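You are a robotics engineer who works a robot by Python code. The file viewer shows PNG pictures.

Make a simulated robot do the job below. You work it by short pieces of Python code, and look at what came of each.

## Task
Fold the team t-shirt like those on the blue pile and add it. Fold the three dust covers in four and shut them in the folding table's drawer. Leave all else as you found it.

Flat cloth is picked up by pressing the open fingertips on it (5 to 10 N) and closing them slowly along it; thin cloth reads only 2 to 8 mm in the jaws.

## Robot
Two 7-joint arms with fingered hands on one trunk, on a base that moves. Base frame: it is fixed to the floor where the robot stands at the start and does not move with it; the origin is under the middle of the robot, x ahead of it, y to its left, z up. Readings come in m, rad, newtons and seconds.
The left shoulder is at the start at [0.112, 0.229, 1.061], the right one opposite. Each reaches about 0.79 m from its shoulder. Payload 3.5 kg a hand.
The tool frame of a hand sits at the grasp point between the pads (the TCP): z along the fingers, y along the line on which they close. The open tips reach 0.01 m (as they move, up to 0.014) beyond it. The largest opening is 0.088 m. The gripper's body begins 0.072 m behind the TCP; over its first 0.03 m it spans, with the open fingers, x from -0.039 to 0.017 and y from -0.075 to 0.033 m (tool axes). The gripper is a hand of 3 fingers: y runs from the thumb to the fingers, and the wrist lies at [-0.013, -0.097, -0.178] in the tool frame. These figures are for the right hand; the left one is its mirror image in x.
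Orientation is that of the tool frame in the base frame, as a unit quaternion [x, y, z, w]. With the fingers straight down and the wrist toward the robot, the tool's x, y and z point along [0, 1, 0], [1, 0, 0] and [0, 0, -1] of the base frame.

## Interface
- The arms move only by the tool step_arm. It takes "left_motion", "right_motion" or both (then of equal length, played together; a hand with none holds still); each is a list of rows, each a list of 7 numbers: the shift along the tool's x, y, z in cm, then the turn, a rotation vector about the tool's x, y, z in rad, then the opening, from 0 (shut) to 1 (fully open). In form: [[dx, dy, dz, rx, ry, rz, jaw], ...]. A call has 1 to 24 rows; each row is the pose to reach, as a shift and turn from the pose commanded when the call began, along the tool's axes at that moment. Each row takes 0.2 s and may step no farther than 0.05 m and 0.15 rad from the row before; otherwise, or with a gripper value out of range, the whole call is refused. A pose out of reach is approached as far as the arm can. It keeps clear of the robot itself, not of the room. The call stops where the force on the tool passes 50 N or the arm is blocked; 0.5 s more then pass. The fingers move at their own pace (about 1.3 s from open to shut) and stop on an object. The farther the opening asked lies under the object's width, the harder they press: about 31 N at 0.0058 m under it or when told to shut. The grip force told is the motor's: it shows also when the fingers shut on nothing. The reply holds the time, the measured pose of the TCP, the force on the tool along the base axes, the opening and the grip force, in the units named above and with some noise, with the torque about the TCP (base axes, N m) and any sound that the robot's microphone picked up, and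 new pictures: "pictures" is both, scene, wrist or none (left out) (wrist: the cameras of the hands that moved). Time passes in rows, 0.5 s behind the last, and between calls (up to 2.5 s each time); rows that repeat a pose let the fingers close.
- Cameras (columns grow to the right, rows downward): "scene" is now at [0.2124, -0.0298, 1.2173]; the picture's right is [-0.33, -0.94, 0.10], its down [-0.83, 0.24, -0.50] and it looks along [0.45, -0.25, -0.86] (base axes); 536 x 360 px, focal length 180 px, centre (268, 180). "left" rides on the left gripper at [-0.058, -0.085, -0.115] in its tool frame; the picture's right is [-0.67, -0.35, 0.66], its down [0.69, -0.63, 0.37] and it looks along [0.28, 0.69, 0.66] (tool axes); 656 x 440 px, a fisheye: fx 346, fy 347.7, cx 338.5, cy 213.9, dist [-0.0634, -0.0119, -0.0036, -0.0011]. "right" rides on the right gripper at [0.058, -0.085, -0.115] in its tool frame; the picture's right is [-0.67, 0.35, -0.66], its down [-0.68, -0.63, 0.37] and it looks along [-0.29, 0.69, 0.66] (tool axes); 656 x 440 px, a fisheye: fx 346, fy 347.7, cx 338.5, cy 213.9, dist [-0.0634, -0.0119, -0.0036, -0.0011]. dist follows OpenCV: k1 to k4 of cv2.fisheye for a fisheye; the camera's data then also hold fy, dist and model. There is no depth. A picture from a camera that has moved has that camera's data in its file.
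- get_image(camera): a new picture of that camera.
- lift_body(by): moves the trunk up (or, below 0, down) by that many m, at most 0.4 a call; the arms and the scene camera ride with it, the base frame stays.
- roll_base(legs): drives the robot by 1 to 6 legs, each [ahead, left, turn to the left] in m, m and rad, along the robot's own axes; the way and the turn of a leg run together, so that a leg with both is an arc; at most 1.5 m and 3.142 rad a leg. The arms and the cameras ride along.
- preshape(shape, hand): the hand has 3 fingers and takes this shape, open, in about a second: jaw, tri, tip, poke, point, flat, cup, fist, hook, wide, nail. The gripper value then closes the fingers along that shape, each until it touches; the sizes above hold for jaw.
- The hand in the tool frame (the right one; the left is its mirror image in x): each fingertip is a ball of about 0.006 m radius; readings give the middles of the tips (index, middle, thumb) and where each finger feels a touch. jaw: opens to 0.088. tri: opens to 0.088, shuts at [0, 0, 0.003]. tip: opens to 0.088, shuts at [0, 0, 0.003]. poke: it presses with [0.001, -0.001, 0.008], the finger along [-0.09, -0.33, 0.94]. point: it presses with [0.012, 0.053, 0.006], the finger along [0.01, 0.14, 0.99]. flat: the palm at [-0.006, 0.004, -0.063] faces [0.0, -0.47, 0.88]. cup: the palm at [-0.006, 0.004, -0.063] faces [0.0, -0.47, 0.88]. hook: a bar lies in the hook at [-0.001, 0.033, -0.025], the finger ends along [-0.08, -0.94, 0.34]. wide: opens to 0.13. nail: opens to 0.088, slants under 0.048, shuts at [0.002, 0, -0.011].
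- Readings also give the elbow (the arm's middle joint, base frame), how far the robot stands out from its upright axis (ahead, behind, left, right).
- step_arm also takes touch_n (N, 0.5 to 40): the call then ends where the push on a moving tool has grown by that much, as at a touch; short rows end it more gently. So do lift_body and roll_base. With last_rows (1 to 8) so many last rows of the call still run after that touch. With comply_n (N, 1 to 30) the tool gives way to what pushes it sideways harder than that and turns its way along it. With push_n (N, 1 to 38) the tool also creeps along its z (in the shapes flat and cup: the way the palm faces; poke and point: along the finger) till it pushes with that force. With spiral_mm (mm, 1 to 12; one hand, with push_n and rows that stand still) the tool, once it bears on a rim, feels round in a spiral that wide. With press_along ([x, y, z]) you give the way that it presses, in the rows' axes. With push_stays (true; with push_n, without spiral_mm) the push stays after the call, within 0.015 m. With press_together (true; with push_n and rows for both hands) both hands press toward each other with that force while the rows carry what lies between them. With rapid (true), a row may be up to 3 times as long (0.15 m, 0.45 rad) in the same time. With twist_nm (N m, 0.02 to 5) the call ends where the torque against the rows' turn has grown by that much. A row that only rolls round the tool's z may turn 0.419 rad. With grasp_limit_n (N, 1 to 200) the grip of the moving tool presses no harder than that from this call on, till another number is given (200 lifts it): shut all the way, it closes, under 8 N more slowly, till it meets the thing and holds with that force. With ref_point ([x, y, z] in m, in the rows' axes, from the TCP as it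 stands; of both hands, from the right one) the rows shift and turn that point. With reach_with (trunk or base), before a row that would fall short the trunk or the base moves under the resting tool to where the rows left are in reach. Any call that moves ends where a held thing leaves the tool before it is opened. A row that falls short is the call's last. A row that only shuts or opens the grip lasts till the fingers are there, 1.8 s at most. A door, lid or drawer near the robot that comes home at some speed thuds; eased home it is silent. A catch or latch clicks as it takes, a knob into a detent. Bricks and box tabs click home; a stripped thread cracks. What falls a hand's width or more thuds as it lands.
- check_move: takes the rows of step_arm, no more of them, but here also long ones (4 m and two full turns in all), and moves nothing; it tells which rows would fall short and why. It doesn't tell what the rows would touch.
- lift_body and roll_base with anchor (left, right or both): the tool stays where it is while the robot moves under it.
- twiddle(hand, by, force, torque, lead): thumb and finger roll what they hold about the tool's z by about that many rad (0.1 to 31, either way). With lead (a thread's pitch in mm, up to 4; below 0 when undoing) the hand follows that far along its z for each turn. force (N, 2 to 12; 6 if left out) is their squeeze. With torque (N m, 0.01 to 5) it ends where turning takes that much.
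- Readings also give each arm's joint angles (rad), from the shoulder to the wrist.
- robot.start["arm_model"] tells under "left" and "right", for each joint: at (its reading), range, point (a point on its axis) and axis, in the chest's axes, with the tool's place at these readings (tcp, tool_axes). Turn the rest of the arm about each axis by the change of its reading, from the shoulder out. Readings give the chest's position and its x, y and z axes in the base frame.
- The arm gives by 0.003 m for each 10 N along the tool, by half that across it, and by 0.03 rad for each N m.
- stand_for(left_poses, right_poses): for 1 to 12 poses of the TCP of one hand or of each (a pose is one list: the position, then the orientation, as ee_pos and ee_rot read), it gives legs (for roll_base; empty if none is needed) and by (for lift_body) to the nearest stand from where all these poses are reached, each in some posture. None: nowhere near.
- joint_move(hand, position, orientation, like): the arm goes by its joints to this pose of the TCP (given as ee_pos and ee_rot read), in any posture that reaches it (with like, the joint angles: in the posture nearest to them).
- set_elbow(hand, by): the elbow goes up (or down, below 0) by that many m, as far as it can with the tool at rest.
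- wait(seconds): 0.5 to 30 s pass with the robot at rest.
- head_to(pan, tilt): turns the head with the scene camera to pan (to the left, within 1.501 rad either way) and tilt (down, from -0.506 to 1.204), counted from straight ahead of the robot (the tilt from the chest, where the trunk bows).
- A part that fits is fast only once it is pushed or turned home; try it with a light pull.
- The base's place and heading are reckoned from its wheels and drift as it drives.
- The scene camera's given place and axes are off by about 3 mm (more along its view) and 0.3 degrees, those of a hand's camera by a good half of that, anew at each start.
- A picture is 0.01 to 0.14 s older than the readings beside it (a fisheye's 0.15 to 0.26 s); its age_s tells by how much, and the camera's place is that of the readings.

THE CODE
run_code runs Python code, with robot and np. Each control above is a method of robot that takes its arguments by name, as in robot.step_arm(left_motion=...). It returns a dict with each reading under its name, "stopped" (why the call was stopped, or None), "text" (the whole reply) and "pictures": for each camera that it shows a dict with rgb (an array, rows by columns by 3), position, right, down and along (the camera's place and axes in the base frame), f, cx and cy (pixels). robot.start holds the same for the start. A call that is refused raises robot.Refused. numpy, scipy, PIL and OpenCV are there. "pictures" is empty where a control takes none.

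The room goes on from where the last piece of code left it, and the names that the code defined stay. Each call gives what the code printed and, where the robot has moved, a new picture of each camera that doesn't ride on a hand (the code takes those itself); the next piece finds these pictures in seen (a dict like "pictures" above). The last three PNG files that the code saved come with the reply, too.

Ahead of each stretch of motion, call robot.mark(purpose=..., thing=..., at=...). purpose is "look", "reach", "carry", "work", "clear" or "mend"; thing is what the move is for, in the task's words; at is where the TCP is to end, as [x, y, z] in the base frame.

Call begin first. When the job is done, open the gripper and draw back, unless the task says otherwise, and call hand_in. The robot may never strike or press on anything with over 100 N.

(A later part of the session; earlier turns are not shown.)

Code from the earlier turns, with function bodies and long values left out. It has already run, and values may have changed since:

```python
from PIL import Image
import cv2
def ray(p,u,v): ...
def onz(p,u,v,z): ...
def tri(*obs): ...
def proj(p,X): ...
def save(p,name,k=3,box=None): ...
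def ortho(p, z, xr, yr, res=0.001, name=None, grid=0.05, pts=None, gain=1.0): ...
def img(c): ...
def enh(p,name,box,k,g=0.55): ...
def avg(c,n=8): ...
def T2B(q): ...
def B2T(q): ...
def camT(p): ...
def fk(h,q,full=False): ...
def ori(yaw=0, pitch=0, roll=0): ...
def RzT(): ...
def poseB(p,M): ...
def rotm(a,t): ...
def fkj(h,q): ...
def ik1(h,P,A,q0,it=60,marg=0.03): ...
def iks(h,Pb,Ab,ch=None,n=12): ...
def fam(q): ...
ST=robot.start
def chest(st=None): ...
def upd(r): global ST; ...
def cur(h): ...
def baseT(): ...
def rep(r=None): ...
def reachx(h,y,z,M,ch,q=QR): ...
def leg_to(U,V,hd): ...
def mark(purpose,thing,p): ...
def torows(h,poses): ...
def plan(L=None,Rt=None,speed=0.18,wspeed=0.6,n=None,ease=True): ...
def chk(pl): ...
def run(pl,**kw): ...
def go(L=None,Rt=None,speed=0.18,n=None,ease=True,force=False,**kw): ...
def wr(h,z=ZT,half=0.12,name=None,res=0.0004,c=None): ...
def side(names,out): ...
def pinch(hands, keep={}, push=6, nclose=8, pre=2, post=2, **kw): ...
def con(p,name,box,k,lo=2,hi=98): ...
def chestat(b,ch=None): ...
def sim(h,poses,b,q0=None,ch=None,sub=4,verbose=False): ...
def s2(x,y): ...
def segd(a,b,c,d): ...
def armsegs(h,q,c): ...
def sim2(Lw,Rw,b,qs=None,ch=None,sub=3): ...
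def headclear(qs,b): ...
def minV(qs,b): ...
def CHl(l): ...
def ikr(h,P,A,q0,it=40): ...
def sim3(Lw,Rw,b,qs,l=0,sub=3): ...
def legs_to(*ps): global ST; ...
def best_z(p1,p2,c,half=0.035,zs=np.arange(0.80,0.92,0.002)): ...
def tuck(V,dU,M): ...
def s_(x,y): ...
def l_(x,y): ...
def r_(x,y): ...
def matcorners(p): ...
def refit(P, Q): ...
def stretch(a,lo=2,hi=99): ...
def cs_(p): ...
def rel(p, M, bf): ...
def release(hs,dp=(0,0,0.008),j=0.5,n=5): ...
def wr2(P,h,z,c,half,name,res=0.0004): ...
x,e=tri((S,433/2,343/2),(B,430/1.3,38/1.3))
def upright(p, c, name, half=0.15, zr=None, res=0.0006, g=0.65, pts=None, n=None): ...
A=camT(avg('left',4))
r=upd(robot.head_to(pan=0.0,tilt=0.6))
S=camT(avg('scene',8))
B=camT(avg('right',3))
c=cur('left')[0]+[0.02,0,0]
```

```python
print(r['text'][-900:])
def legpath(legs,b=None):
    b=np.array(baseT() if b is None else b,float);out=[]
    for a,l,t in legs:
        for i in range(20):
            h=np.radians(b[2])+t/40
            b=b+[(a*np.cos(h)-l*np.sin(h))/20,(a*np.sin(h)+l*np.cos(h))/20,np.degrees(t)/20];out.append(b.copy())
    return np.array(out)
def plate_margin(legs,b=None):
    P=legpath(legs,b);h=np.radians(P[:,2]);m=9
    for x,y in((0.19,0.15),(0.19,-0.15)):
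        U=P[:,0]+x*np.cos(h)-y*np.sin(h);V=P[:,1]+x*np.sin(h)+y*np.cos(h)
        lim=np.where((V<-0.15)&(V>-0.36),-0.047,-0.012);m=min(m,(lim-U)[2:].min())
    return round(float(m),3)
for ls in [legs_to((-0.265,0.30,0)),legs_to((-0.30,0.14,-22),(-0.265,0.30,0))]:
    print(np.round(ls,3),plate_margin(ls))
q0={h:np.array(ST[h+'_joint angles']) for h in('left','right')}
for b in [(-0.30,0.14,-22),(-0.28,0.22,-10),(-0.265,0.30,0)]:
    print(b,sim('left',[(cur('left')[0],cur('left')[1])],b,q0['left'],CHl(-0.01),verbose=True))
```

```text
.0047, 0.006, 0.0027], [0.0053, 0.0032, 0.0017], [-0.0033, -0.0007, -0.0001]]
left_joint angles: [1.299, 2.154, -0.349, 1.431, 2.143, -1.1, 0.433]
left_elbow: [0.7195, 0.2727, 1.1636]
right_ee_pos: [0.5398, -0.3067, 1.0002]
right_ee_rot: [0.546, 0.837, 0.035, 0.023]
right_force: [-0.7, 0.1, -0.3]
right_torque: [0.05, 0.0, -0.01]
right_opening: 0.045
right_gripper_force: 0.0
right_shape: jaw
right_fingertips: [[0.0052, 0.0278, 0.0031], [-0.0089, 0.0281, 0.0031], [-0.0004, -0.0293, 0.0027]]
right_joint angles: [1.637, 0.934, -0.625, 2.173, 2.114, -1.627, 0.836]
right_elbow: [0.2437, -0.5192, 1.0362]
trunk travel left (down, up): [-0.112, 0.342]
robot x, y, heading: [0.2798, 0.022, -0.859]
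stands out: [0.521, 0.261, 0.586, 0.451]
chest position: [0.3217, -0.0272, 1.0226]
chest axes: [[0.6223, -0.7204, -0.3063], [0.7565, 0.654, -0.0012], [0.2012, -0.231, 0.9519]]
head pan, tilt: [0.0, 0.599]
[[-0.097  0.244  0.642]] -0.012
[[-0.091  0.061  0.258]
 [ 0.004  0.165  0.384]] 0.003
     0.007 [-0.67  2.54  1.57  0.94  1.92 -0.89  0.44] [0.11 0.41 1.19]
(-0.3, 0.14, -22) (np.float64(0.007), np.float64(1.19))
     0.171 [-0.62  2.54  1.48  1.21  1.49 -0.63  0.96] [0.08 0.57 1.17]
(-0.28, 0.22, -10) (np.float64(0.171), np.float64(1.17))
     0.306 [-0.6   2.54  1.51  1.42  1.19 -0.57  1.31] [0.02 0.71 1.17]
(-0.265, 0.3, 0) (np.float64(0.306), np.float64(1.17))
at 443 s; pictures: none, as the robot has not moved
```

```python
b0=tuple(baseT())
for tgt,yw in [((0.36,0.50,0.87),-25),((0.38,0.46,0.87),-25),((0.38,0.50,0.87),0)]:
    pl=plan([([0.45,0.24,1.17],ori(-28,28)),([0.41,0.37,1.0],ori(yw,10)),(tgt,ori(yw,0))],None);print(tgt,chk(pl))
    c=chestat(b0,CHl(-0.01));q=q0['left']
    for p_,M_,_ in pl['left']: q,e,_=ikr('left',c['A'].T@(p_-c['p']),c['A'].T@M_,q,it=20)
    print(' start',q.round(2),round(e,3))
    for b in legpath(legs_to((-0.31,0.16,-22),(-0.25,0.33,0)))[4::5]:
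        c=chestat(b,CHl(-0.01));q,e,_=ikr('left',c['A'].T@(np.array(tgt)-c['p']),c['A'].T@ori(yw),q,it=30);print('  ',b.round(2),q.round(1),round(e,3))
print(plate_margin(legs_to((-0.31,0.16,-22),(-0.25,0.33,0))))
```

```text
(0.36, 0.5, 0.87) left hand would fall short: row 11, 12, 13, 14, 15, 16, 17 (row 11: joint 2 at its end (1 is at the shoulder); short by 0.024 m and 0.035 rad; another posture of the arm reaches the last pose; with reach_with the robot looks for a place from which the rows are in reach)
 start [ 1.69  2.54 -2.01  1.36  2.83 -1.   -0.78] 0.002
   [ -0.26   0.07 -33.11] [ 1.9  2.5 -2.   1.5  2.5 -1.  -0.5] 0.0
   [ -0.28   0.1  -29.4 ] [ 1.8  2.4 -1.9  1.6  2.5 -0.9 -0.4] 0.0
   [ -0.29   0.13 -25.7 ] [ 1.6  2.2 -1.7  1.6  2.4 -0.8 -0.3] 0.0
   [ -0.31   0.16 -22.  ] [ 1.4  2.  -1.4  1.6  2.3 -0.7 -0.1] 0.0
   [ -0.29   0.2  -16.5 ] [ 1.3  1.9 -1.2  1.8  2.  -0.8  0.3] 0.0
   [ -0.27   0.24 -11.  ] [ 1.3  1.7 -1.   1.8  1.8 -1.   0.6] 0.0
   [-0.26  0.29 -5.5 ] [ 1.4  1.4 -1.   1.9  1.7 -1.2  0.8] 0.0
   [-0.25  0.33 -0.  ] [ 1.5  1.2 -1.   1.8  1.6 -1.3  1. ] 0.0
(0.38, 0.46, 0.87) left hand would fall short: row 11, 12, 13, 14, 15, 16 (row 11: joint 2 at its end (1 is at the shoulder); short by 0.028 m and 0.035 rad; another posture of the arm reaches the last pose; with reach_with the robot looks for a place from which the rows are in reach)
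 start [ 1.78  2.54 -1.96  1.47  2.62 -0.95 -0.57] 0.0
   [ -0.26   0.07 -33.11] [ 1.8  2.4 -1.9  1.6  2.5 -0.9 -0.4] 0.0
   [ -0.28   0.1  -29.4 ] [ 1.6  2.3 -1.8  1.6  2.4 -0.8 -0.3] 0.0
   [ -0.29   0.13 -25.7 ] [ 1.4  2.1 -1.5  1.7  2.3 -0.7 -0.1] 0.0
   [ -0.31   0.16 -22.  ] [ 1.3  1.9 -1.2  1.6  2.2 -0.8  0.1] 0.0
   [ -0.29   0.2  -16.5 ] [ 1.3  1.8 -1.1  1.7  1.9 -0.9  0.4] 0.0
   [ -0.27   0.24 -11.  ] [ 1.3  1.6 -1.   1.8  1.7 -1.1  0.7] 0.0
   [-0.26  0.29 -5.5 ] [ 1.4  1.3 -1.   1.8  1.6 -1.3  0.9] 0.0
   [-0.25  0.33 -0.  ] [ 1.5  1.  -1.   1.7  1.6 -1.4  1. ] 0.0
(0.38, 0.5, 0.87) left hand would fall short: row 10, 11, 12, 13, 14, 15, 16, 17 (row 10: joint 2 at its end (1 is at the shoulder); short by 0.01 m and 0.017 rad; another posture of the arm reaches the last pose; with reach_with the robot looks for a place from which the rows are in reach)
 start [ 1.55  2.54 -1.93  1.52  2.45 -0.66 -0.18] 0.0
   [ -0.26   0.07 -33.11] [ 1.5  2.4 -1.8  1.6  2.3 -0.6  0.1] 0.0
   [ -0.28   0.1  -29.4 ] [ 1.3  2.3 -1.6  1.7  2.1 -0.6  0.3] 0.0
   [ -0.29   0.13 -25.7 ] [ 1.2  2.2 -1.3  1.7  1.9 -0.6  0.6] 0.0
   [ -0.31   0.16 -22.  ] [ 1.1  2.  -1.1  1.7  1.8 -0.8  0.8] 0.0
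   [ -0.29   0.2  -16.5 ] [ 1.2  1.8 -1.   1.8  1.6 -1.   1.1] 0.0
   [ -0.27   0.24 -11.  ] [ 1.3  1.6 -0.9  1.8  1.5 -1.3  1.3] 0.0
   [-0.26  0.29 -5.5 ] [ 1.4  1.3 -1.   1.8  1.5 -1.5  1.4] 0.0
   [-0.25  0.33 -0.  ] [ 1.5  1.1 -1.   1.8  1.5 -1.6  1.6] 0.0
0.004
at 443 s; pictures: scene
```

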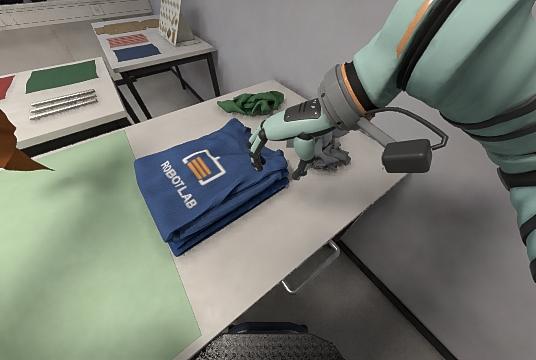

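```python
ls=legs_to((-0.31,0.16,-22),(-0.25,0.33,0))
for tgt,yw,pt in [((0.43,0.30,0.99),-25,5),((0.42,0.32,0.97),-25,5)]:
    pl=plan([([0.455,0.215,1.16],ori(-28,25)),(tgt,ori(yw,pt))],None);print(tgt,chk(pl))
    c=chestat(b0,CHl(-0.01));q=q0['left']
    for p_,M_,_ in pl['left']: q,e,_=ikr('left',c['A'].T@(p_-c['p']),c['A'].T@M_,q,it=20)
    print(' start',q.round(2),round(e,3))
    for b in legpath(ls)[4::5]:
        c=chestat(b,CHl(-0.01));q,e,_=ikr('left',c['A'].T@(np.array(tgt)-c['p']),c['A'].T@ori(yw,pt),q,it=30);print('  ',b.round(2),q.round(1),round(e,3))
```

```text
(0.43, 0.3, 0.99) every row is in reach
 start [ 1.81  2.43 -1.5   1.74  2.23 -1.1   0.21] 0.0
   [ -0.26   0.07 -33.11] [ 1.7  2.3 -1.4  1.8  2.2 -1.   0.3] 0.0
   [ -0.28   0.1  -29.4 ] [ 1.6  2.1 -1.2  1.7  2.1 -1.1  0.5] 0.0
   [ -0.29   0.13 -25.7 ] [ 1.5  1.8 -1.   1.6  2.  -1.2  0.6] 0.0
   [ -0.31   0.16 -22.  ] [ 1.5  1.6 -0.9  1.5  1.9 -1.3  0.7] 0.0
   [ -0.29   0.2  -16.5 ] [ 1.6  1.3 -0.9  1.6  1.8 -1.4  0.9] 0.0
   [ -0.27   0.24 -11.  ] [ 1.7  1.1 -0.9  1.5  1.7 -1.5  1. ] 0.0
   [-0.26  0.29 -5.5 ] [ 1.8  0.8 -1.   1.4  1.6 -1.5  1.1] 0.0
   [-0.25  0.33 -0.  ] [ 1.9  0.6 -1.   1.2  1.6 -1.5  1. ] 0.0
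(0.42, 0.32, 0.97) every row is in reach
 start [ 1.82  2.48 -1.58  1.76  2.25 -1.05  0.12] 0.0
   [ -0.26   0.07 -33.11] [ 1.7  2.3 -1.5  1.8  2.2 -1.   0.2] 0.0
   [ -0.28   0.1  -29.4 ] [ 1.5  2.1 -1.3  1.8  2.1 -1.   0.4] 0.0
   [ -0.29   0.13 -25.7 ] [ 1.5  1.9 -1.1  1.7  2.  -1.   0.6] 0.0
   [ -0.31   0.16 -22.  ] [ 1.5  1.7 -0.9  1.6  1.9 -1.2  0.7] 0.0
   [ -0.29   0.2  -16.5 ] [ 1.6  1.4 -0.9  1.6  1.8 -1.3  0.9] 0.0
   [ -0.27   0.24 -11.  ] [ 1.7  1.2 -0.9  1.6  1.7 -1.4  1. ] 0.0
   [-0.26  0.29 -5.5 ] [ 1.7  0.9 -1.   1.5  1.6 -1.5  1.1] 0.0
   [-0.25  0.33 -0.  ] [ 1.8  0.6 -1.   1.3  1.5 -1.5  1.1] 0.0
at 443 s; pictures: scene
```

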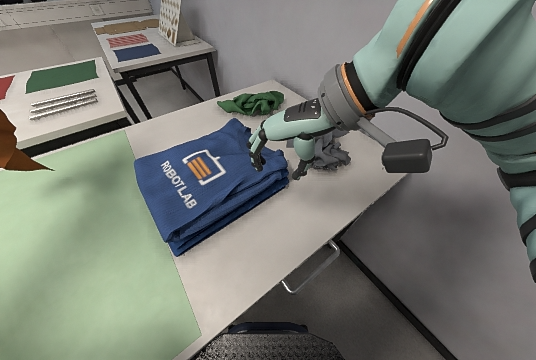

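```python
tgt,yw,pt=(0.425,0.31,1.04),-25,12
pl=plan([([0.455,0.215,1.18],ori(-28,27)),(tgt,ori(yw,pt))],None);print(chk(pl))
c=chestat(b0,CHl(-0.01));q=q0['left']
for p_,M_,_ in pl['left']: q,e,_=ikr('left',c['A'].T@(p_-c['p']),c['A'].T@M_,q,it=20)
es=[]
for b in legpath(ls)[4::5]:
    c=chestat(b,CHl(-0.01));q,e,_=ikr('left',c['A'].T@(np.array(tgt)-c['p']),c['A'].T@ori(yw,pt),q,it=30);es.append(e)
print(np.round(es,3),q.round(2))
assert max(es)<0.002 and 'short' not in chk(pl)
mark('carry','orange dust cover',[0.36,0.55,0.86])
r=run(pl);rep(r)
r=upd(robot.roll_base(legs=ls,anchor='left'));rep(r)
S=camT(avg('scene',4));save(S,'s.png',2);save(img('right'),'r.png',1.3)
```

```text
every row is in reach
[0. 0. 0. 0. 0. 0. 0. 0.] [ 1.93  0.64 -0.95  1.3   1.53 -1.5   1.09]
t 445.6 stopped: None | base [ -0.25    0.042 -36.809]
  left [0.4237 0.3101 1.041 ] yaw -25 z [ 0.19 -0.09 -0.98] F [0.7, -0.5, -0.5] open 0.0015 grip 30.6 q [ 1.64  2.53 -1.33  1.73  2.42 -1.02  0.07] el [0.03 0.43 1.14]
  right [ 0.074  -0.223   1.0002] yaw 36 z [ 0.07  0.05 -1.  ] F [0.1, 0.8, -0.6] open 0.045 grip 0.1 q [ 1.63  0.93 -0.62  2.17  2.11 -1.62  0.83] el [-0.17 -0.5   1.03]
  >> left joints allow a turn about the tool's z of: [0.873, -2.443]
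t 453.3 stopped: None | base [-0.249  0.334 -0.254]
  left [0.4234 0.3108 1.0414] yaw -25 z [ 0.19 -0.08 -0.98] F [0.6, -0.6, -0.5] open 0.0015 grip 30.8 q [ 2.    0.7  -1.05  1.36  1.59 -1.47  1.14] el [0.17 0.61 1.1 ]
  right [0.1728 0.3114 1.0001] yaw 73 z [ 0.03  0.08 -1.  ] F [-0.3, 0.6, -0.5] open 0.045 grip 0.1 q [ 1.64  0.94 -0.62  2.18  2.12 -1.63  0.84] el [ 0.14 -0.05  1.03]
at 454 s; pictures: scene, s.png, r.png
```

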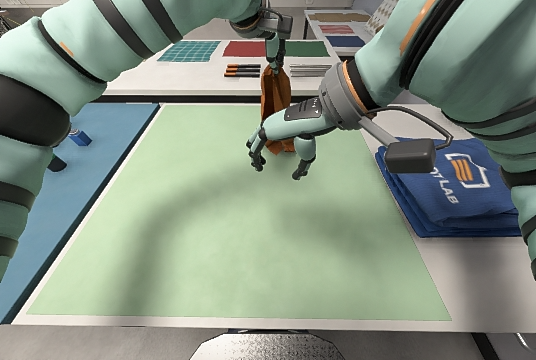

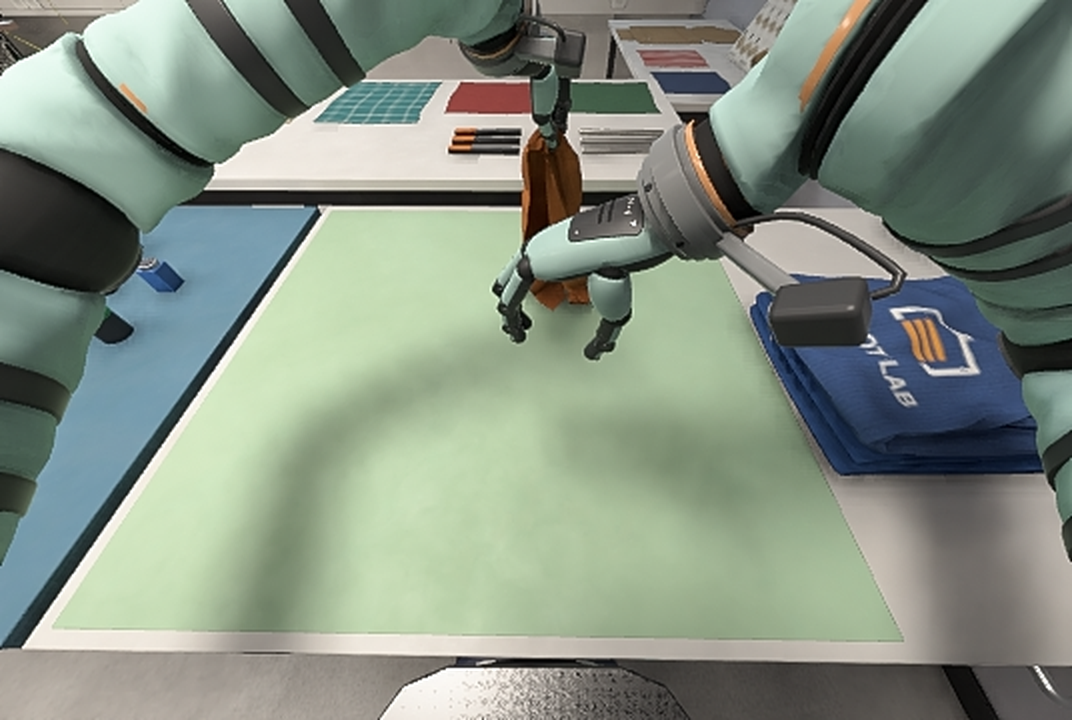

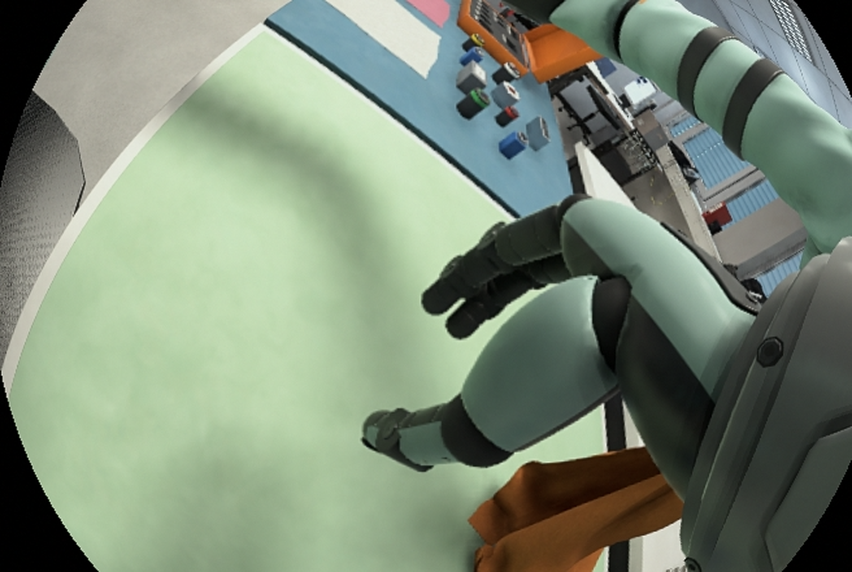

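```python
r=go([([0.395,0.46,0.92],ori(-40,5)),([0.375,0.58,0.86],ori(-55,5))],[([0.24,0.22,0.98],ori(55),0.42),([0.30,0.17,0.95],ori(35),0.42)],speed=0.18);rep(r)
S=camT(avg('scene',8));B=camT(avg('right',4));A=camT(avg('left',4))
ortho(S,0.81,(0.25,0.55),(0.08,0.64),res=0.0005,name='s.png',gain=1.2)
save(B,'r.png',1.6);save(A,'l.png',1.6)
```

```text
t 456.8 stopped: None | base [-0.249  0.333 -0.254]
  left [0.3773 0.5803 0.859 ] yaw -55 z [ 0.05 -0.07 -1.  ] F [0.1, -0.2, -1.1] open 0.0016 grip 30.6 q [ 1.24  1.26 -0.73  1.57  2.12 -1.22 -0.13] el [0.06 0.8  1.  ]
  right [0.3003 0.1696 0.9516] yaw 35 z [ 0.  0. -1.] F [1.0, 0.4, 0.3] open 0.0374 grip 0.0 q [ 1.44  1.21 -0.64  2.01  1.89 -1.64  0.98] el [ 0.09 -0.12  1.02]
  >> left joints allow a turn about the tool's z of: [1.222, -2.269]
  >> right joints allow a turn about the tool's z of: [2.269, -1.396]
at 457 s; pictures: scene, s.png, r.png, l.png
```

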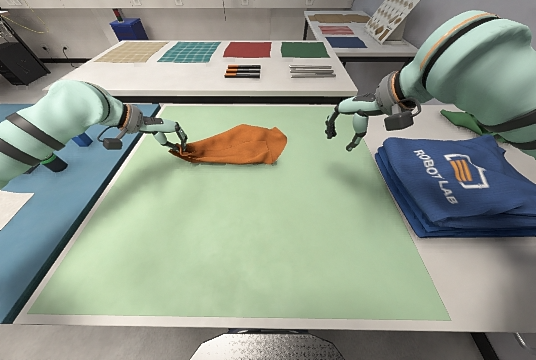

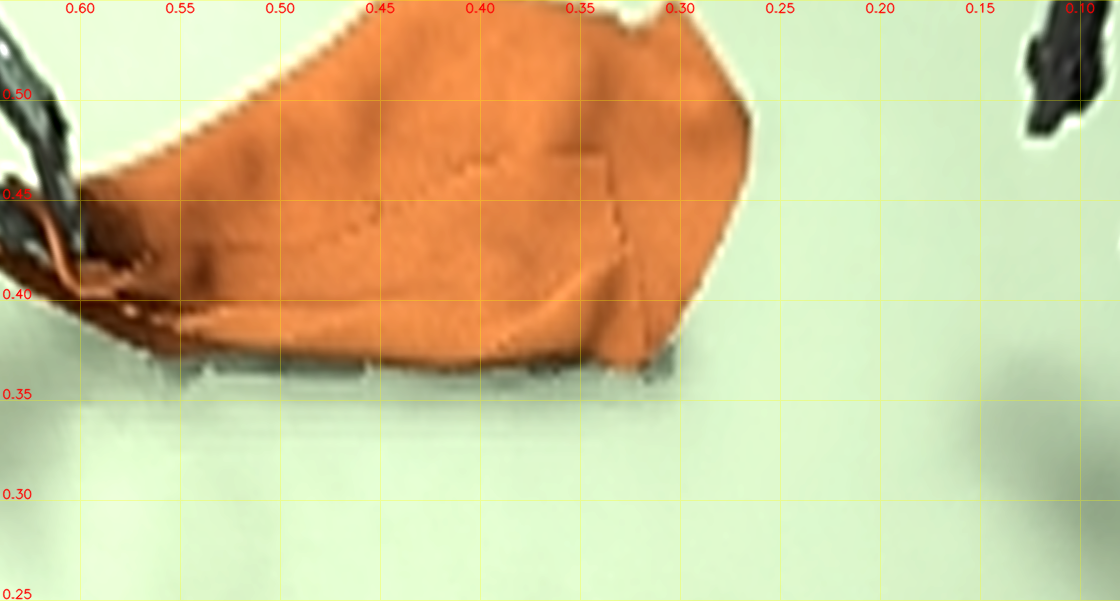

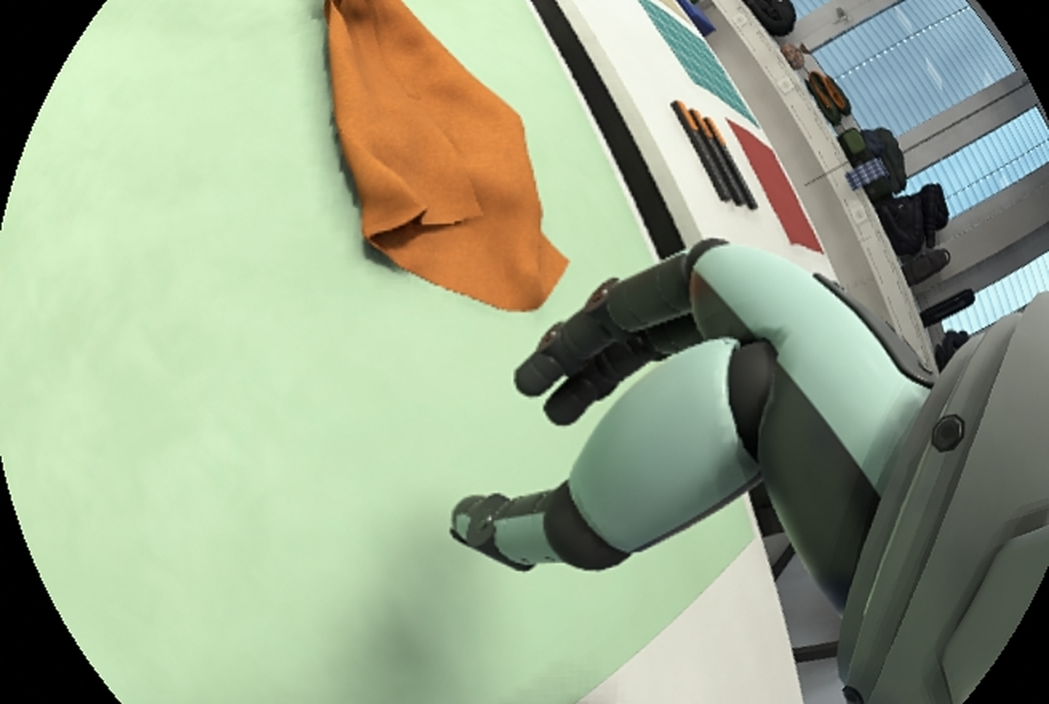

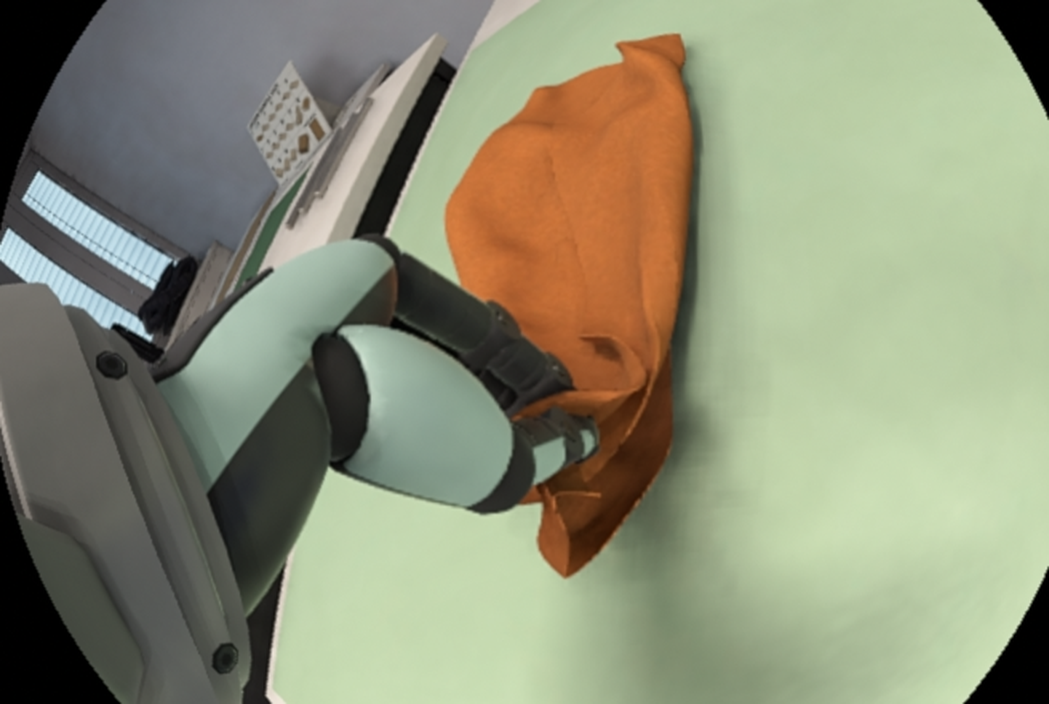

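```python
print(tri((B,483/1.6,216/1.6),(S,*proj(S,np.array([0.472,0.338,0.81])))))
ortho(B,0.808,(0.34,0.60),(0.24,0.56),res=0.0004,name='a.png',grid=0.02,gain=1.1)
for yw in(75,90,105):
    print(yw,chk(plan(None,[([0.44,0.34,0.88],ori(yw),0.4),([0.455,0.362,0.81],ori(yw),0.4)])))
```

```text
(array([0.4741, 0.338 , 0.8081]), [0.0001, 0.0001])
75 every row is in reach
90 right hand would fall short: row 10, 11, 12 (row 10: the arm is stretched; short by 0.017 m and 0.017 rad; the last pose is in reach with the trunk moved by -0.05 m; with reach_with the robot looks for a place from which the rows are in reach)
105 right hand would fall short: row 11, 12, 13, 14 (row 11: the arm is stretched; short by 0.019 m and 0.105 rad; the last pose is in reach with the trunk moved by -0.1 m; with reach_with the robot looks for a place from which the rows are in reach)
at 457 s; pictures: scene, a.png
```

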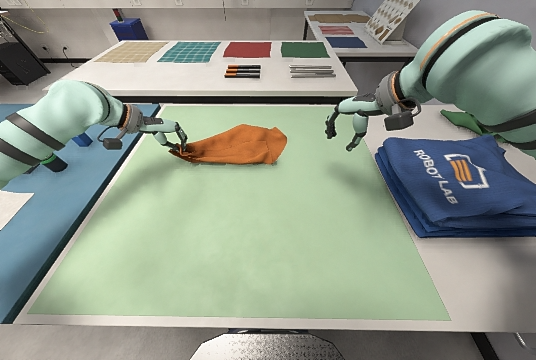

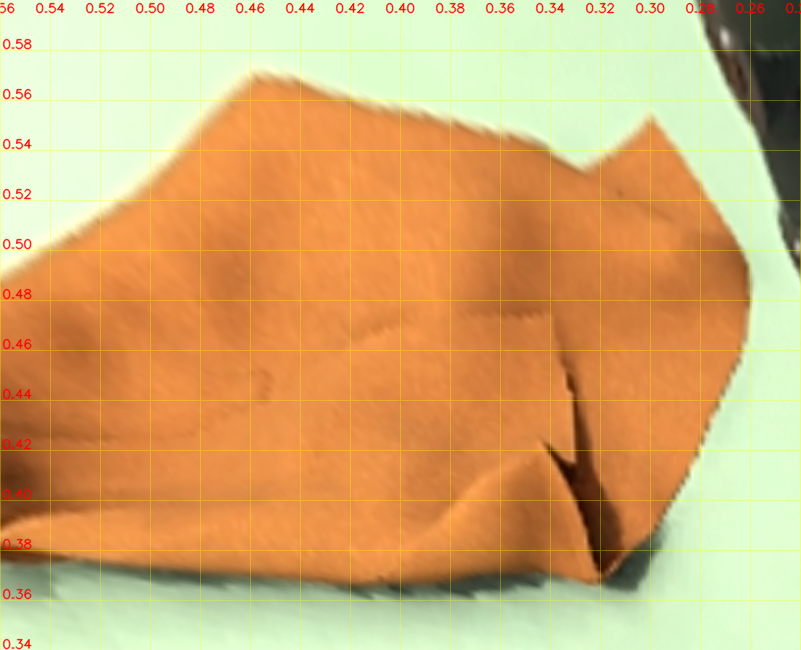

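```python
mark('reach','orange dust cover',[0.456,0.366,0.815])
r=go(None,[([0.44,0.34,0.885],ori(70),0.38),([0.456,0.365,0.845],ori(77),0.38),([0.456,0.365,0.816],ori(77),0.38)],speed=0.18)
r=pinch(['right'],{},push=5,nclose=7,pre=3);rep(r)
save(img('right'),'r.png',2,(100,60,460,440))
```

```text
Traceback (most recent call last):
  File "code148", line 2, in <module>
    r=go(None,[([0.44,0.34,0.885],ori(70),0.38),([0.456,0.365,0.845],ori(77),0.38),([0.456,0.365,0.816],ori(77),0.38)],speed=0.18)
  File "code14", line 47, in go
    if 'short' in t and not force: raise RuntimeError(t)
                                   ^^^^^^^^^^^^^^^^^^^^^
RuntimeError: right hand would fall short: row 9, 10 (row 9: the arm is stretched; short by 0.006 m and 0.017 rad; the last pose is in reach with the trunk moved by -0.1 m; with reach_with the robot looks for a place from which the rows are in reach)
at 457 s; pictures: scene
```

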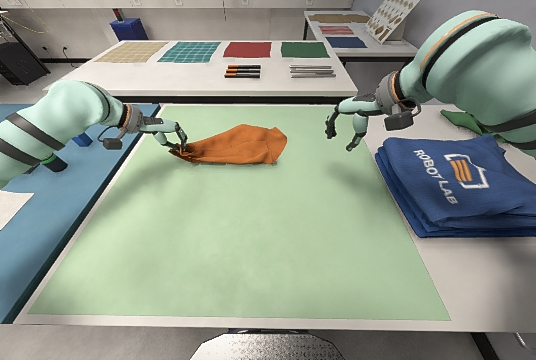

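```python
r=go(None,[([0.44,0.34,0.885],ori(66,0,-4),0.38),([0.455,0.365,0.845],ori(72,0,-6),0.38),([0.455,0.365,0.816],ori(72,0,-6),0.38)],speed=0.18)
r=pinch(['right'],{},push=5,nclose=7,pre=3);rep(r)
save(img('right'),'r.png',2,(100,60,460,440))
```

```text
t 464.0 stopped: None | base [-0.249  0.333 -0.254]
  left [0.3762 0.5811 0.8584] yaw -55 z [ 0.05 -0.08 -1.  ] F [0.2, -0.4, -0.3] open 0.0016 grip 31.5 q [ 1.24  1.27 -0.73  1.57  2.12 -1.22 -0.13] el [0.06 0.8  1.  ]
  right [0.4547 0.3675 0.8112] yaw 72 z [ 0.1  -0.03 -0.99] F [0.2, -0.3, 5.4] open 0.0062 grip 30.7 q [ 1.62  0.3  -0.72  0.76  1.67 -1.36 -0.3 ] el [0.17 0.12 0.96]
  >> right joints allow a turn about the tool's z of: [1.92, -0.175]
at 464 s; pictures: scene, r.png
```

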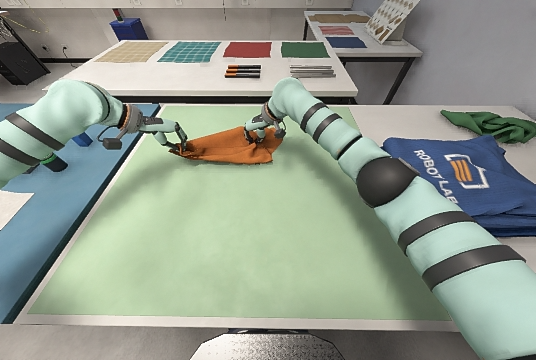

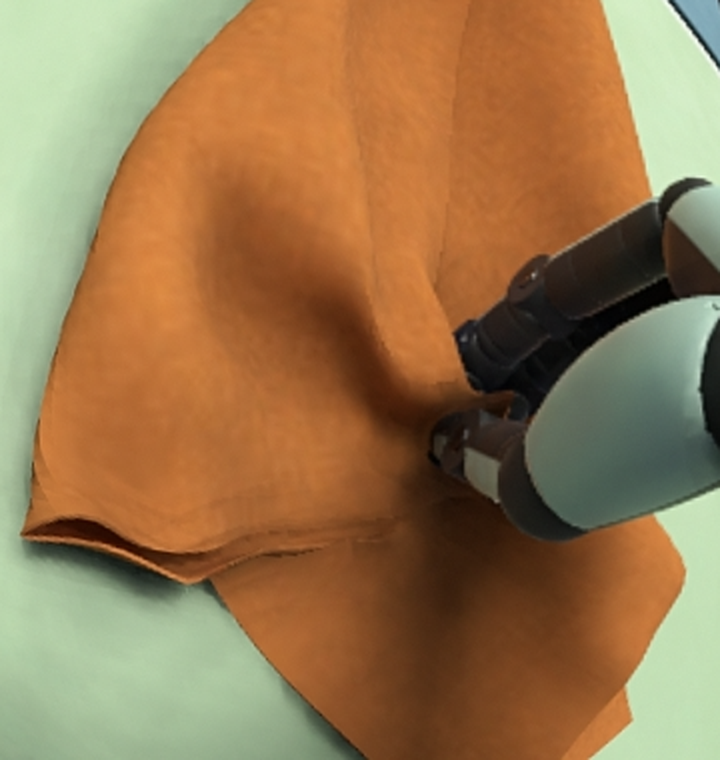

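```python
mark('carry','orange dust cover',[0.42,0.23,1.15])
r=go([([0.39,0.55,0.93],ori(-55,5)),([0.42,0.47,1.15],ori(-50,15))],[([0.445,0.33,0.91],ori(68,3,-4)),([0.42,0.23,1.15],ori(50,15))],speed=0.18);rep(r)
S=camT(avg('scene',3));save(S,'s.png',2);save(img('right'),'r.png',1.3);save(img('left'),'l.png',1.3)
```

```text
t 467.5 stopped: None | base [-0.249  0.333 -0.254]
  left [0.4177 0.4681 1.148 ] yaw -50 z [ 0.17 -0.19 -0.97] F [-0.4, -1.1, 0.2] open 0.0015 grip 31.2 q [ 1.98  1.   -0.78  1.14  2.21 -1.6   0.29] el [0.13 0.7  1.12]
  right [0.418  0.2275 1.151 ] yaw 50 z [ 0.17  0.19 -0.97] F [0.4, 1.2, -0.6] open 0.0027 grip 30.9 q [ 1.93  0.81 -0.54  1.12  2.03 -1.76  0.41] el [0.16 0.   1.1 ]
  >> left joints allow a turn about the tool's z of: [0.698, -2.269]
  >> right joints allow a turn about the tool's z of: [2.094, -0.524]
at 468 s; pictures: scene, s.png, r.png, l.png
```

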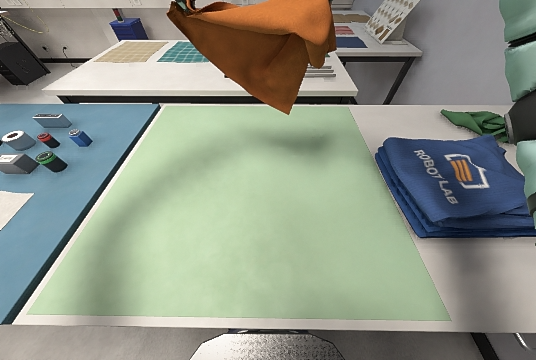

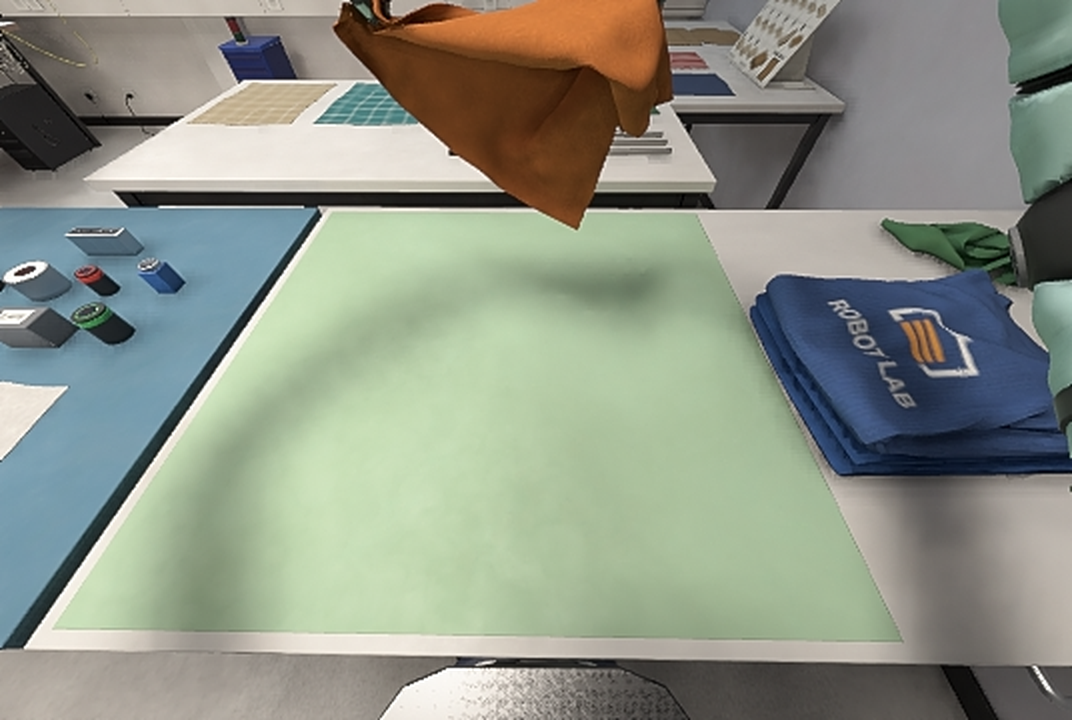

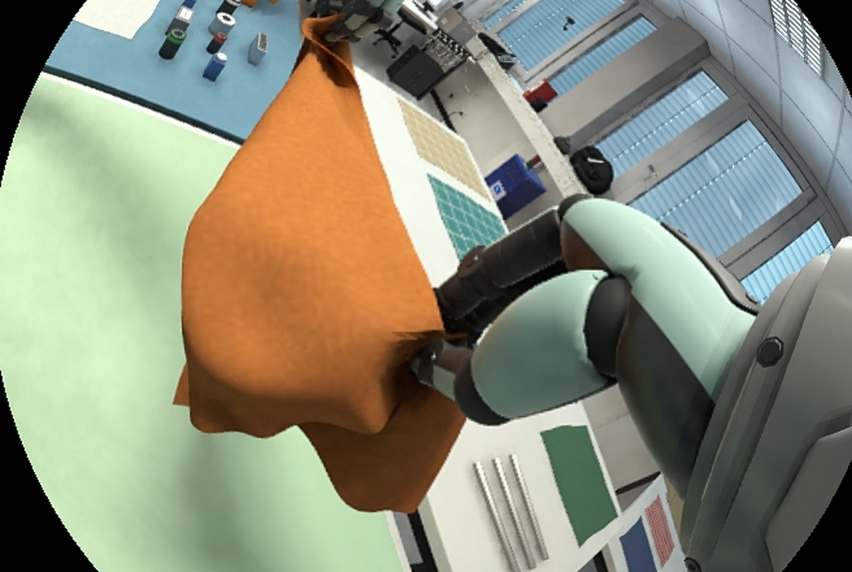

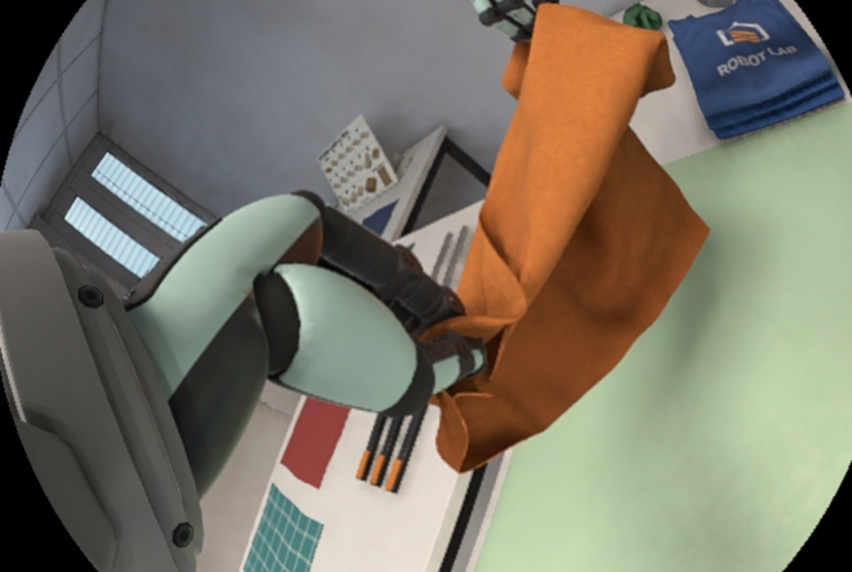

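```python
A=camT(img('left'));x,e=tri((S,578/2,230/2),(A,709/1.3,230/1.3));print(x,e,np.linalg.norm(x-cur('left')[0]))
dz=x[2]-0.805
mark('mend','orange dust cover',[0.44,0.25,0.85])
r=go([([0.31,0.485,1.15-dz+0.01],ori(-50,5)),([0.38,0.49,0.915],ori(-50,0)),([0.44,0.49,0.855],ori(-50,0))],[([0.31,0.245,1.15-dz+0.01],ori(50,5)),([0.38,0.25,0.915],ori(50,0)),([0.44,0.25,0.85],ori(50,0))],speed=0.16);rep(r)
S=camT(avg('scene',4));save(S,'s.png',2);ortho(S,0.805,(0.15,0.6),(0.1,0.64),res=0.0006,name='a.png',gain=1.2)
```

```text
[0.3924 0.2765 0.9572] [0.0006, 0.0006] 0.27158841406552675
t 471.6 stopped: None | base [-0.249  0.333 -0.254]
  left [0.437  0.4887 0.8562] yaw -50 z [-0. -0. -1.] F [-0.4, 0.5, 0.0] open 0.0016 grip 31.0 q [ 1.52  0.95 -0.92  1.31  1.93 -1.3   0.11] el [0.14 0.72 0.99]
  right [0.4413 0.2521 0.8436] yaw 50 z [-0.  0. -1.] F [-0.3, 0.3, -0.2] open 0.0027 grip 31.5 q [ 1.48  0.67 -0.71  1.24  1.68 -1.45  0.26] el [0.16 0.01 0.95]
  >> left joints allow a turn about the tool's z of: [0.873, -2.618]
  >> right joints allow a turn about the tool's z of: [2.269, -0.698]
at 472 s; pictures: scene, s.png, a.png
```

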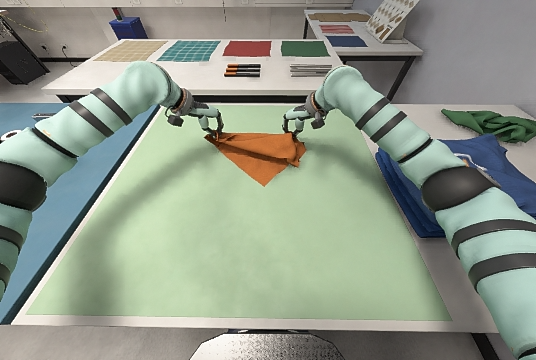

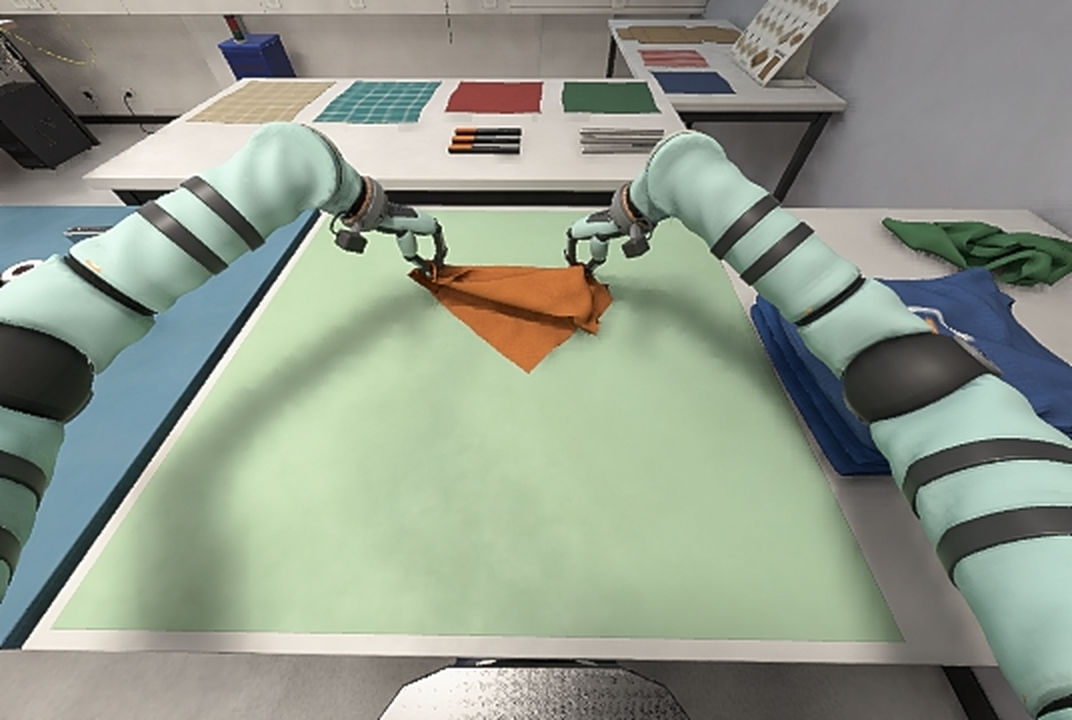

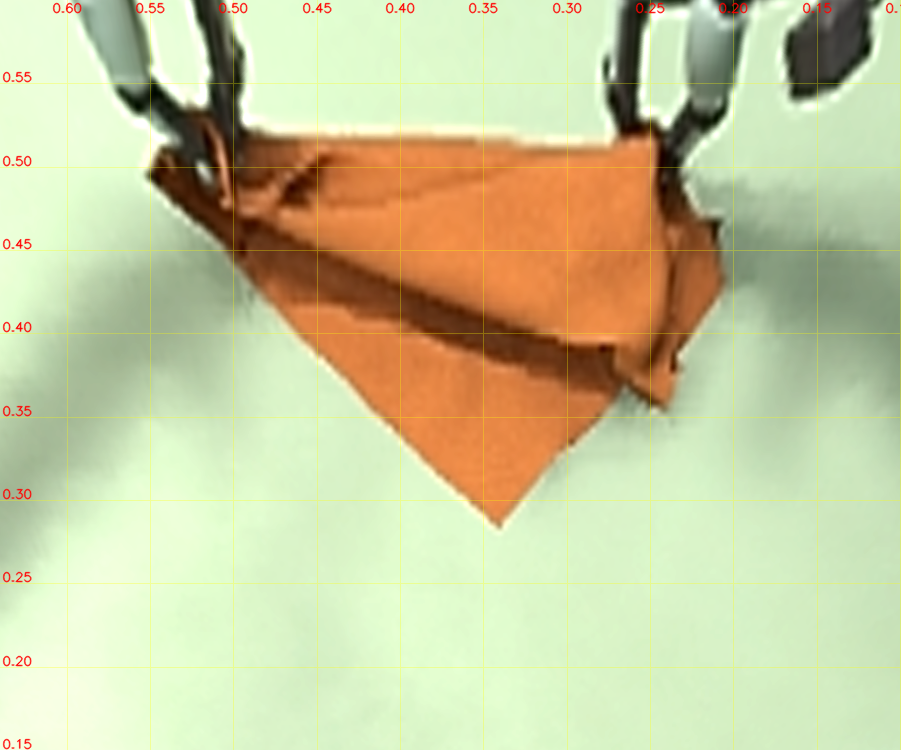

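```python
mark('reach','orange dust cover',[0.312,0.34,0.815])
r=release(['right'],(0,-0.002,0.006),0.5)
r=go(None,[([0.435,0.245,0.895],ori(45),0.5),([0.33,0.32,0.885],ori(15),0.42),([0.312,0.339,0.85],ori(8),0.4)],speed=0.18)
B=camT(img('right'));Pp,M=cur('right');tips=[Pp+M@np.array(t) for t in ST['right_fingertips']]
ortho(B,0.803,(0.24,0.42),(0.25,0.45),res=0.0004,name='a.png',grid=0.02,pts=tips);rep(r)
```

```text
t 476.1 stopped: None | base [-0.249  0.333 -0.254]
  left [0.436  0.4902 0.8557] yaw -50 z [-0.   -0.01 -1.  ] F [0.5, -0.3, -0.3] open 0.0016 grip 30.5 q [ 1.52  0.95 -0.92  1.31  1.93 -1.3   0.11] el [0.14 0.72 0.99]
  right [0.3124 0.3414 0.8507] yaw 8 z [-0. -0. -1.] F [0.8, -0.1, 0.0] open 0.0355 grip 0.1 q [ 1.64  0.63 -1.08  1.84  1.47 -1.94  1.95] el [0.17 0.03 0.99]
  >> right joints allow a turn about the tool's z of: [1.222, -2.618]
at 476 s; pictures: scene, a.png
```

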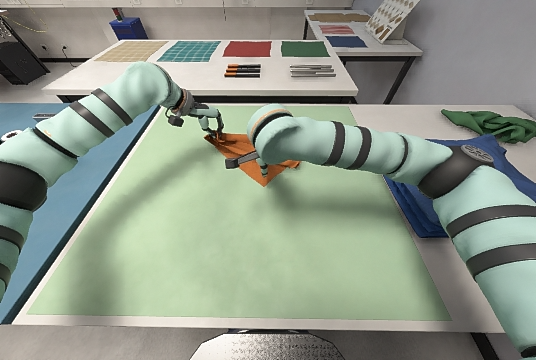

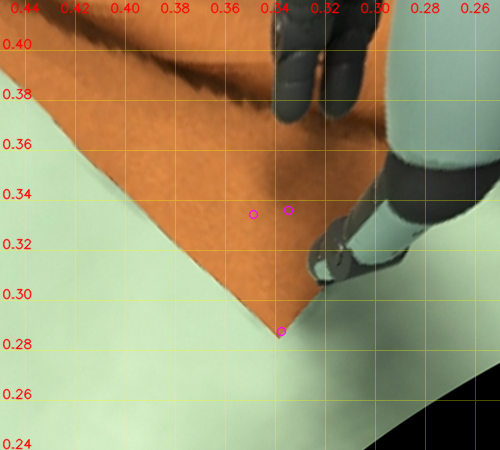

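```python
r=go(None,[([0.3145,0.3405,0.814],ori(6),0.4)],speed=0.1)
r=pinch(['right'],{},push=6,nclose=7,pre=2);rep(r)
assert ST['right_opening']>0.002
mark('carry','orange dust cover',[0.42,0.22,1.16])
r=go([([0.435,0.495,0.93],ori(-50,3)),([0.42,0.49,1.16],ori(-45,15))],[([0.34,0.315,0.91],ori(15,3)),([0.42,0.225,1.16],ori(45,15))],speed=0.18);rep(r)
S=camT(avg('scene',3));save(S,'s.png',2);save(img('right'),'r.png',1.3);save(img('left'),'l.png',1.3)
```

```text
t 481.6 stopped: None | base [-0.249  0.333 -0.254]
  left [0.4358 0.4902 0.856 ] yaw -50 z [-0.   -0.01 -1.  ] F [0.1, 0.1, -0.3] open 0.0016 grip 31.0 q [ 1.52  0.95 -0.92  1.31  1.93 -1.3   0.11] el [0.14 0.72 0.99]
  right [0.3161 0.3396 0.8092] yaw 6 z [ 0.01 -0.   -1.  ] F [-0.1, 0.1, 4.7] open 0.0018 grip 31.3 q [ 1.56  0.61 -1.12  1.83  1.34 -1.89  1.96] el [0.17 0.03 0.96]
  >> right joints allow a turn about the tool's z of: [1.222, -2.967]
Traceback (most recent call last):
  File "code153", line 3, in <module>
    assert ST['right_opening']>0.002
           ^^^^^^^^^^^^^^^^^^^^^^^^^
AssertionError
at 482 s; pictures: scene
```

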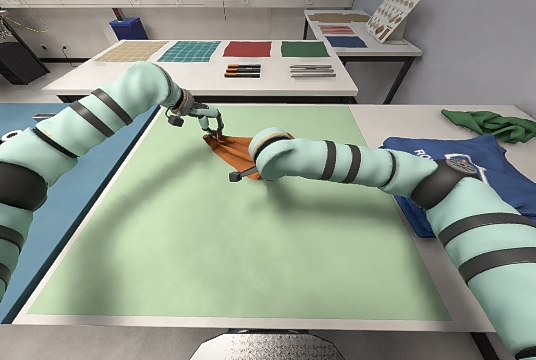

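```python
save(img('right'),'r.png',2,(100,60,460,440));print(ST['right_fingertips'])
```

```text
[[0.0063, 0.0066, 0.0019], [-0.0105, 0.0041, 0.0012], [-0.0002, 0.0008, -0.001]]
at 482 s; pictures: r.png
```

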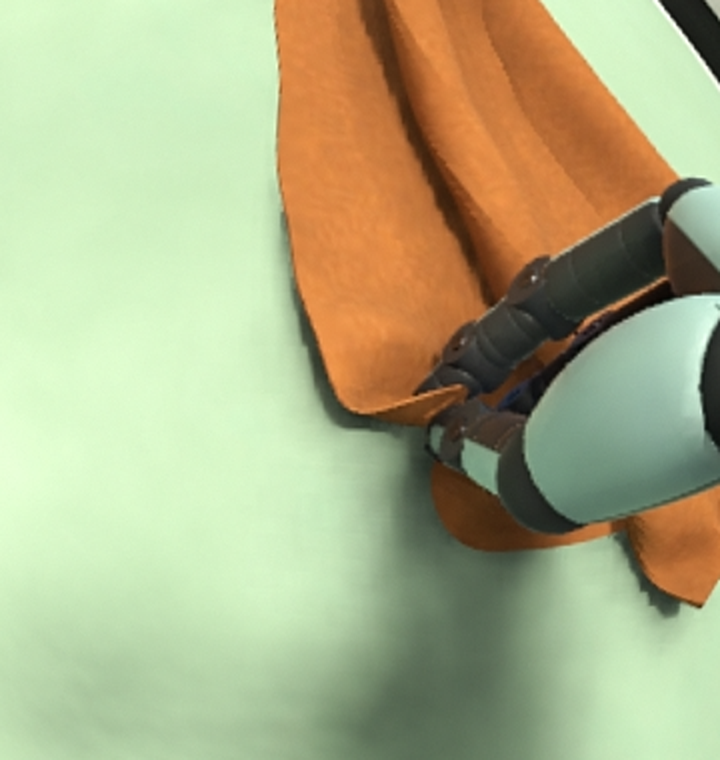

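```python
mark('carry','orange dust cover',[0.42,0.225,1.16])
r=go([([0.435,0.495,0.93],ori(-50,3)),([0.42,0.49,1.16],ori(-45,15))],[([0.34,0.315,0.91],ori(15,3)),([0.42,0.225,1.16],ori(45,15))],speed=0.18);rep(r)
S=camT(avg('scene',3));save(S,'s.png',2);save(img('right'),'r.png',1.3);save(img('left'),'l.png',1.3)
```

```text
t 484.6 stopped: None | base [-0.249  0.333 -0.254]
  left [0.4243 0.4882 1.1615] yaw -45 z [ 0.18 -0.18 -0.97] F [-0.2, -1.8, -0.3] open 0.0016 grip 31.2 q [ 2.02  1.02 -0.81  1.11  2.18 -1.61  0.35] el [0.13 0.7  1.13]
  right [0.4185 0.2235 1.1577] yaw 45 z [ 0.18  0.19 -0.97] F [0.5, 2.4, 1.0] open 0.0 grip 30.6 q [ 1.94  0.82 -0.53  1.14  1.97 -1.78  0.52] el [0.15 0.   1.11]
  >> left joints allow a turn about the tool's z of: [0.524, -2.094]
  >> right joints allow a turn about the tool's z of: [2.094, -0.698]
at 487 s; pictures: scene, s.png, r.png, l.png
```

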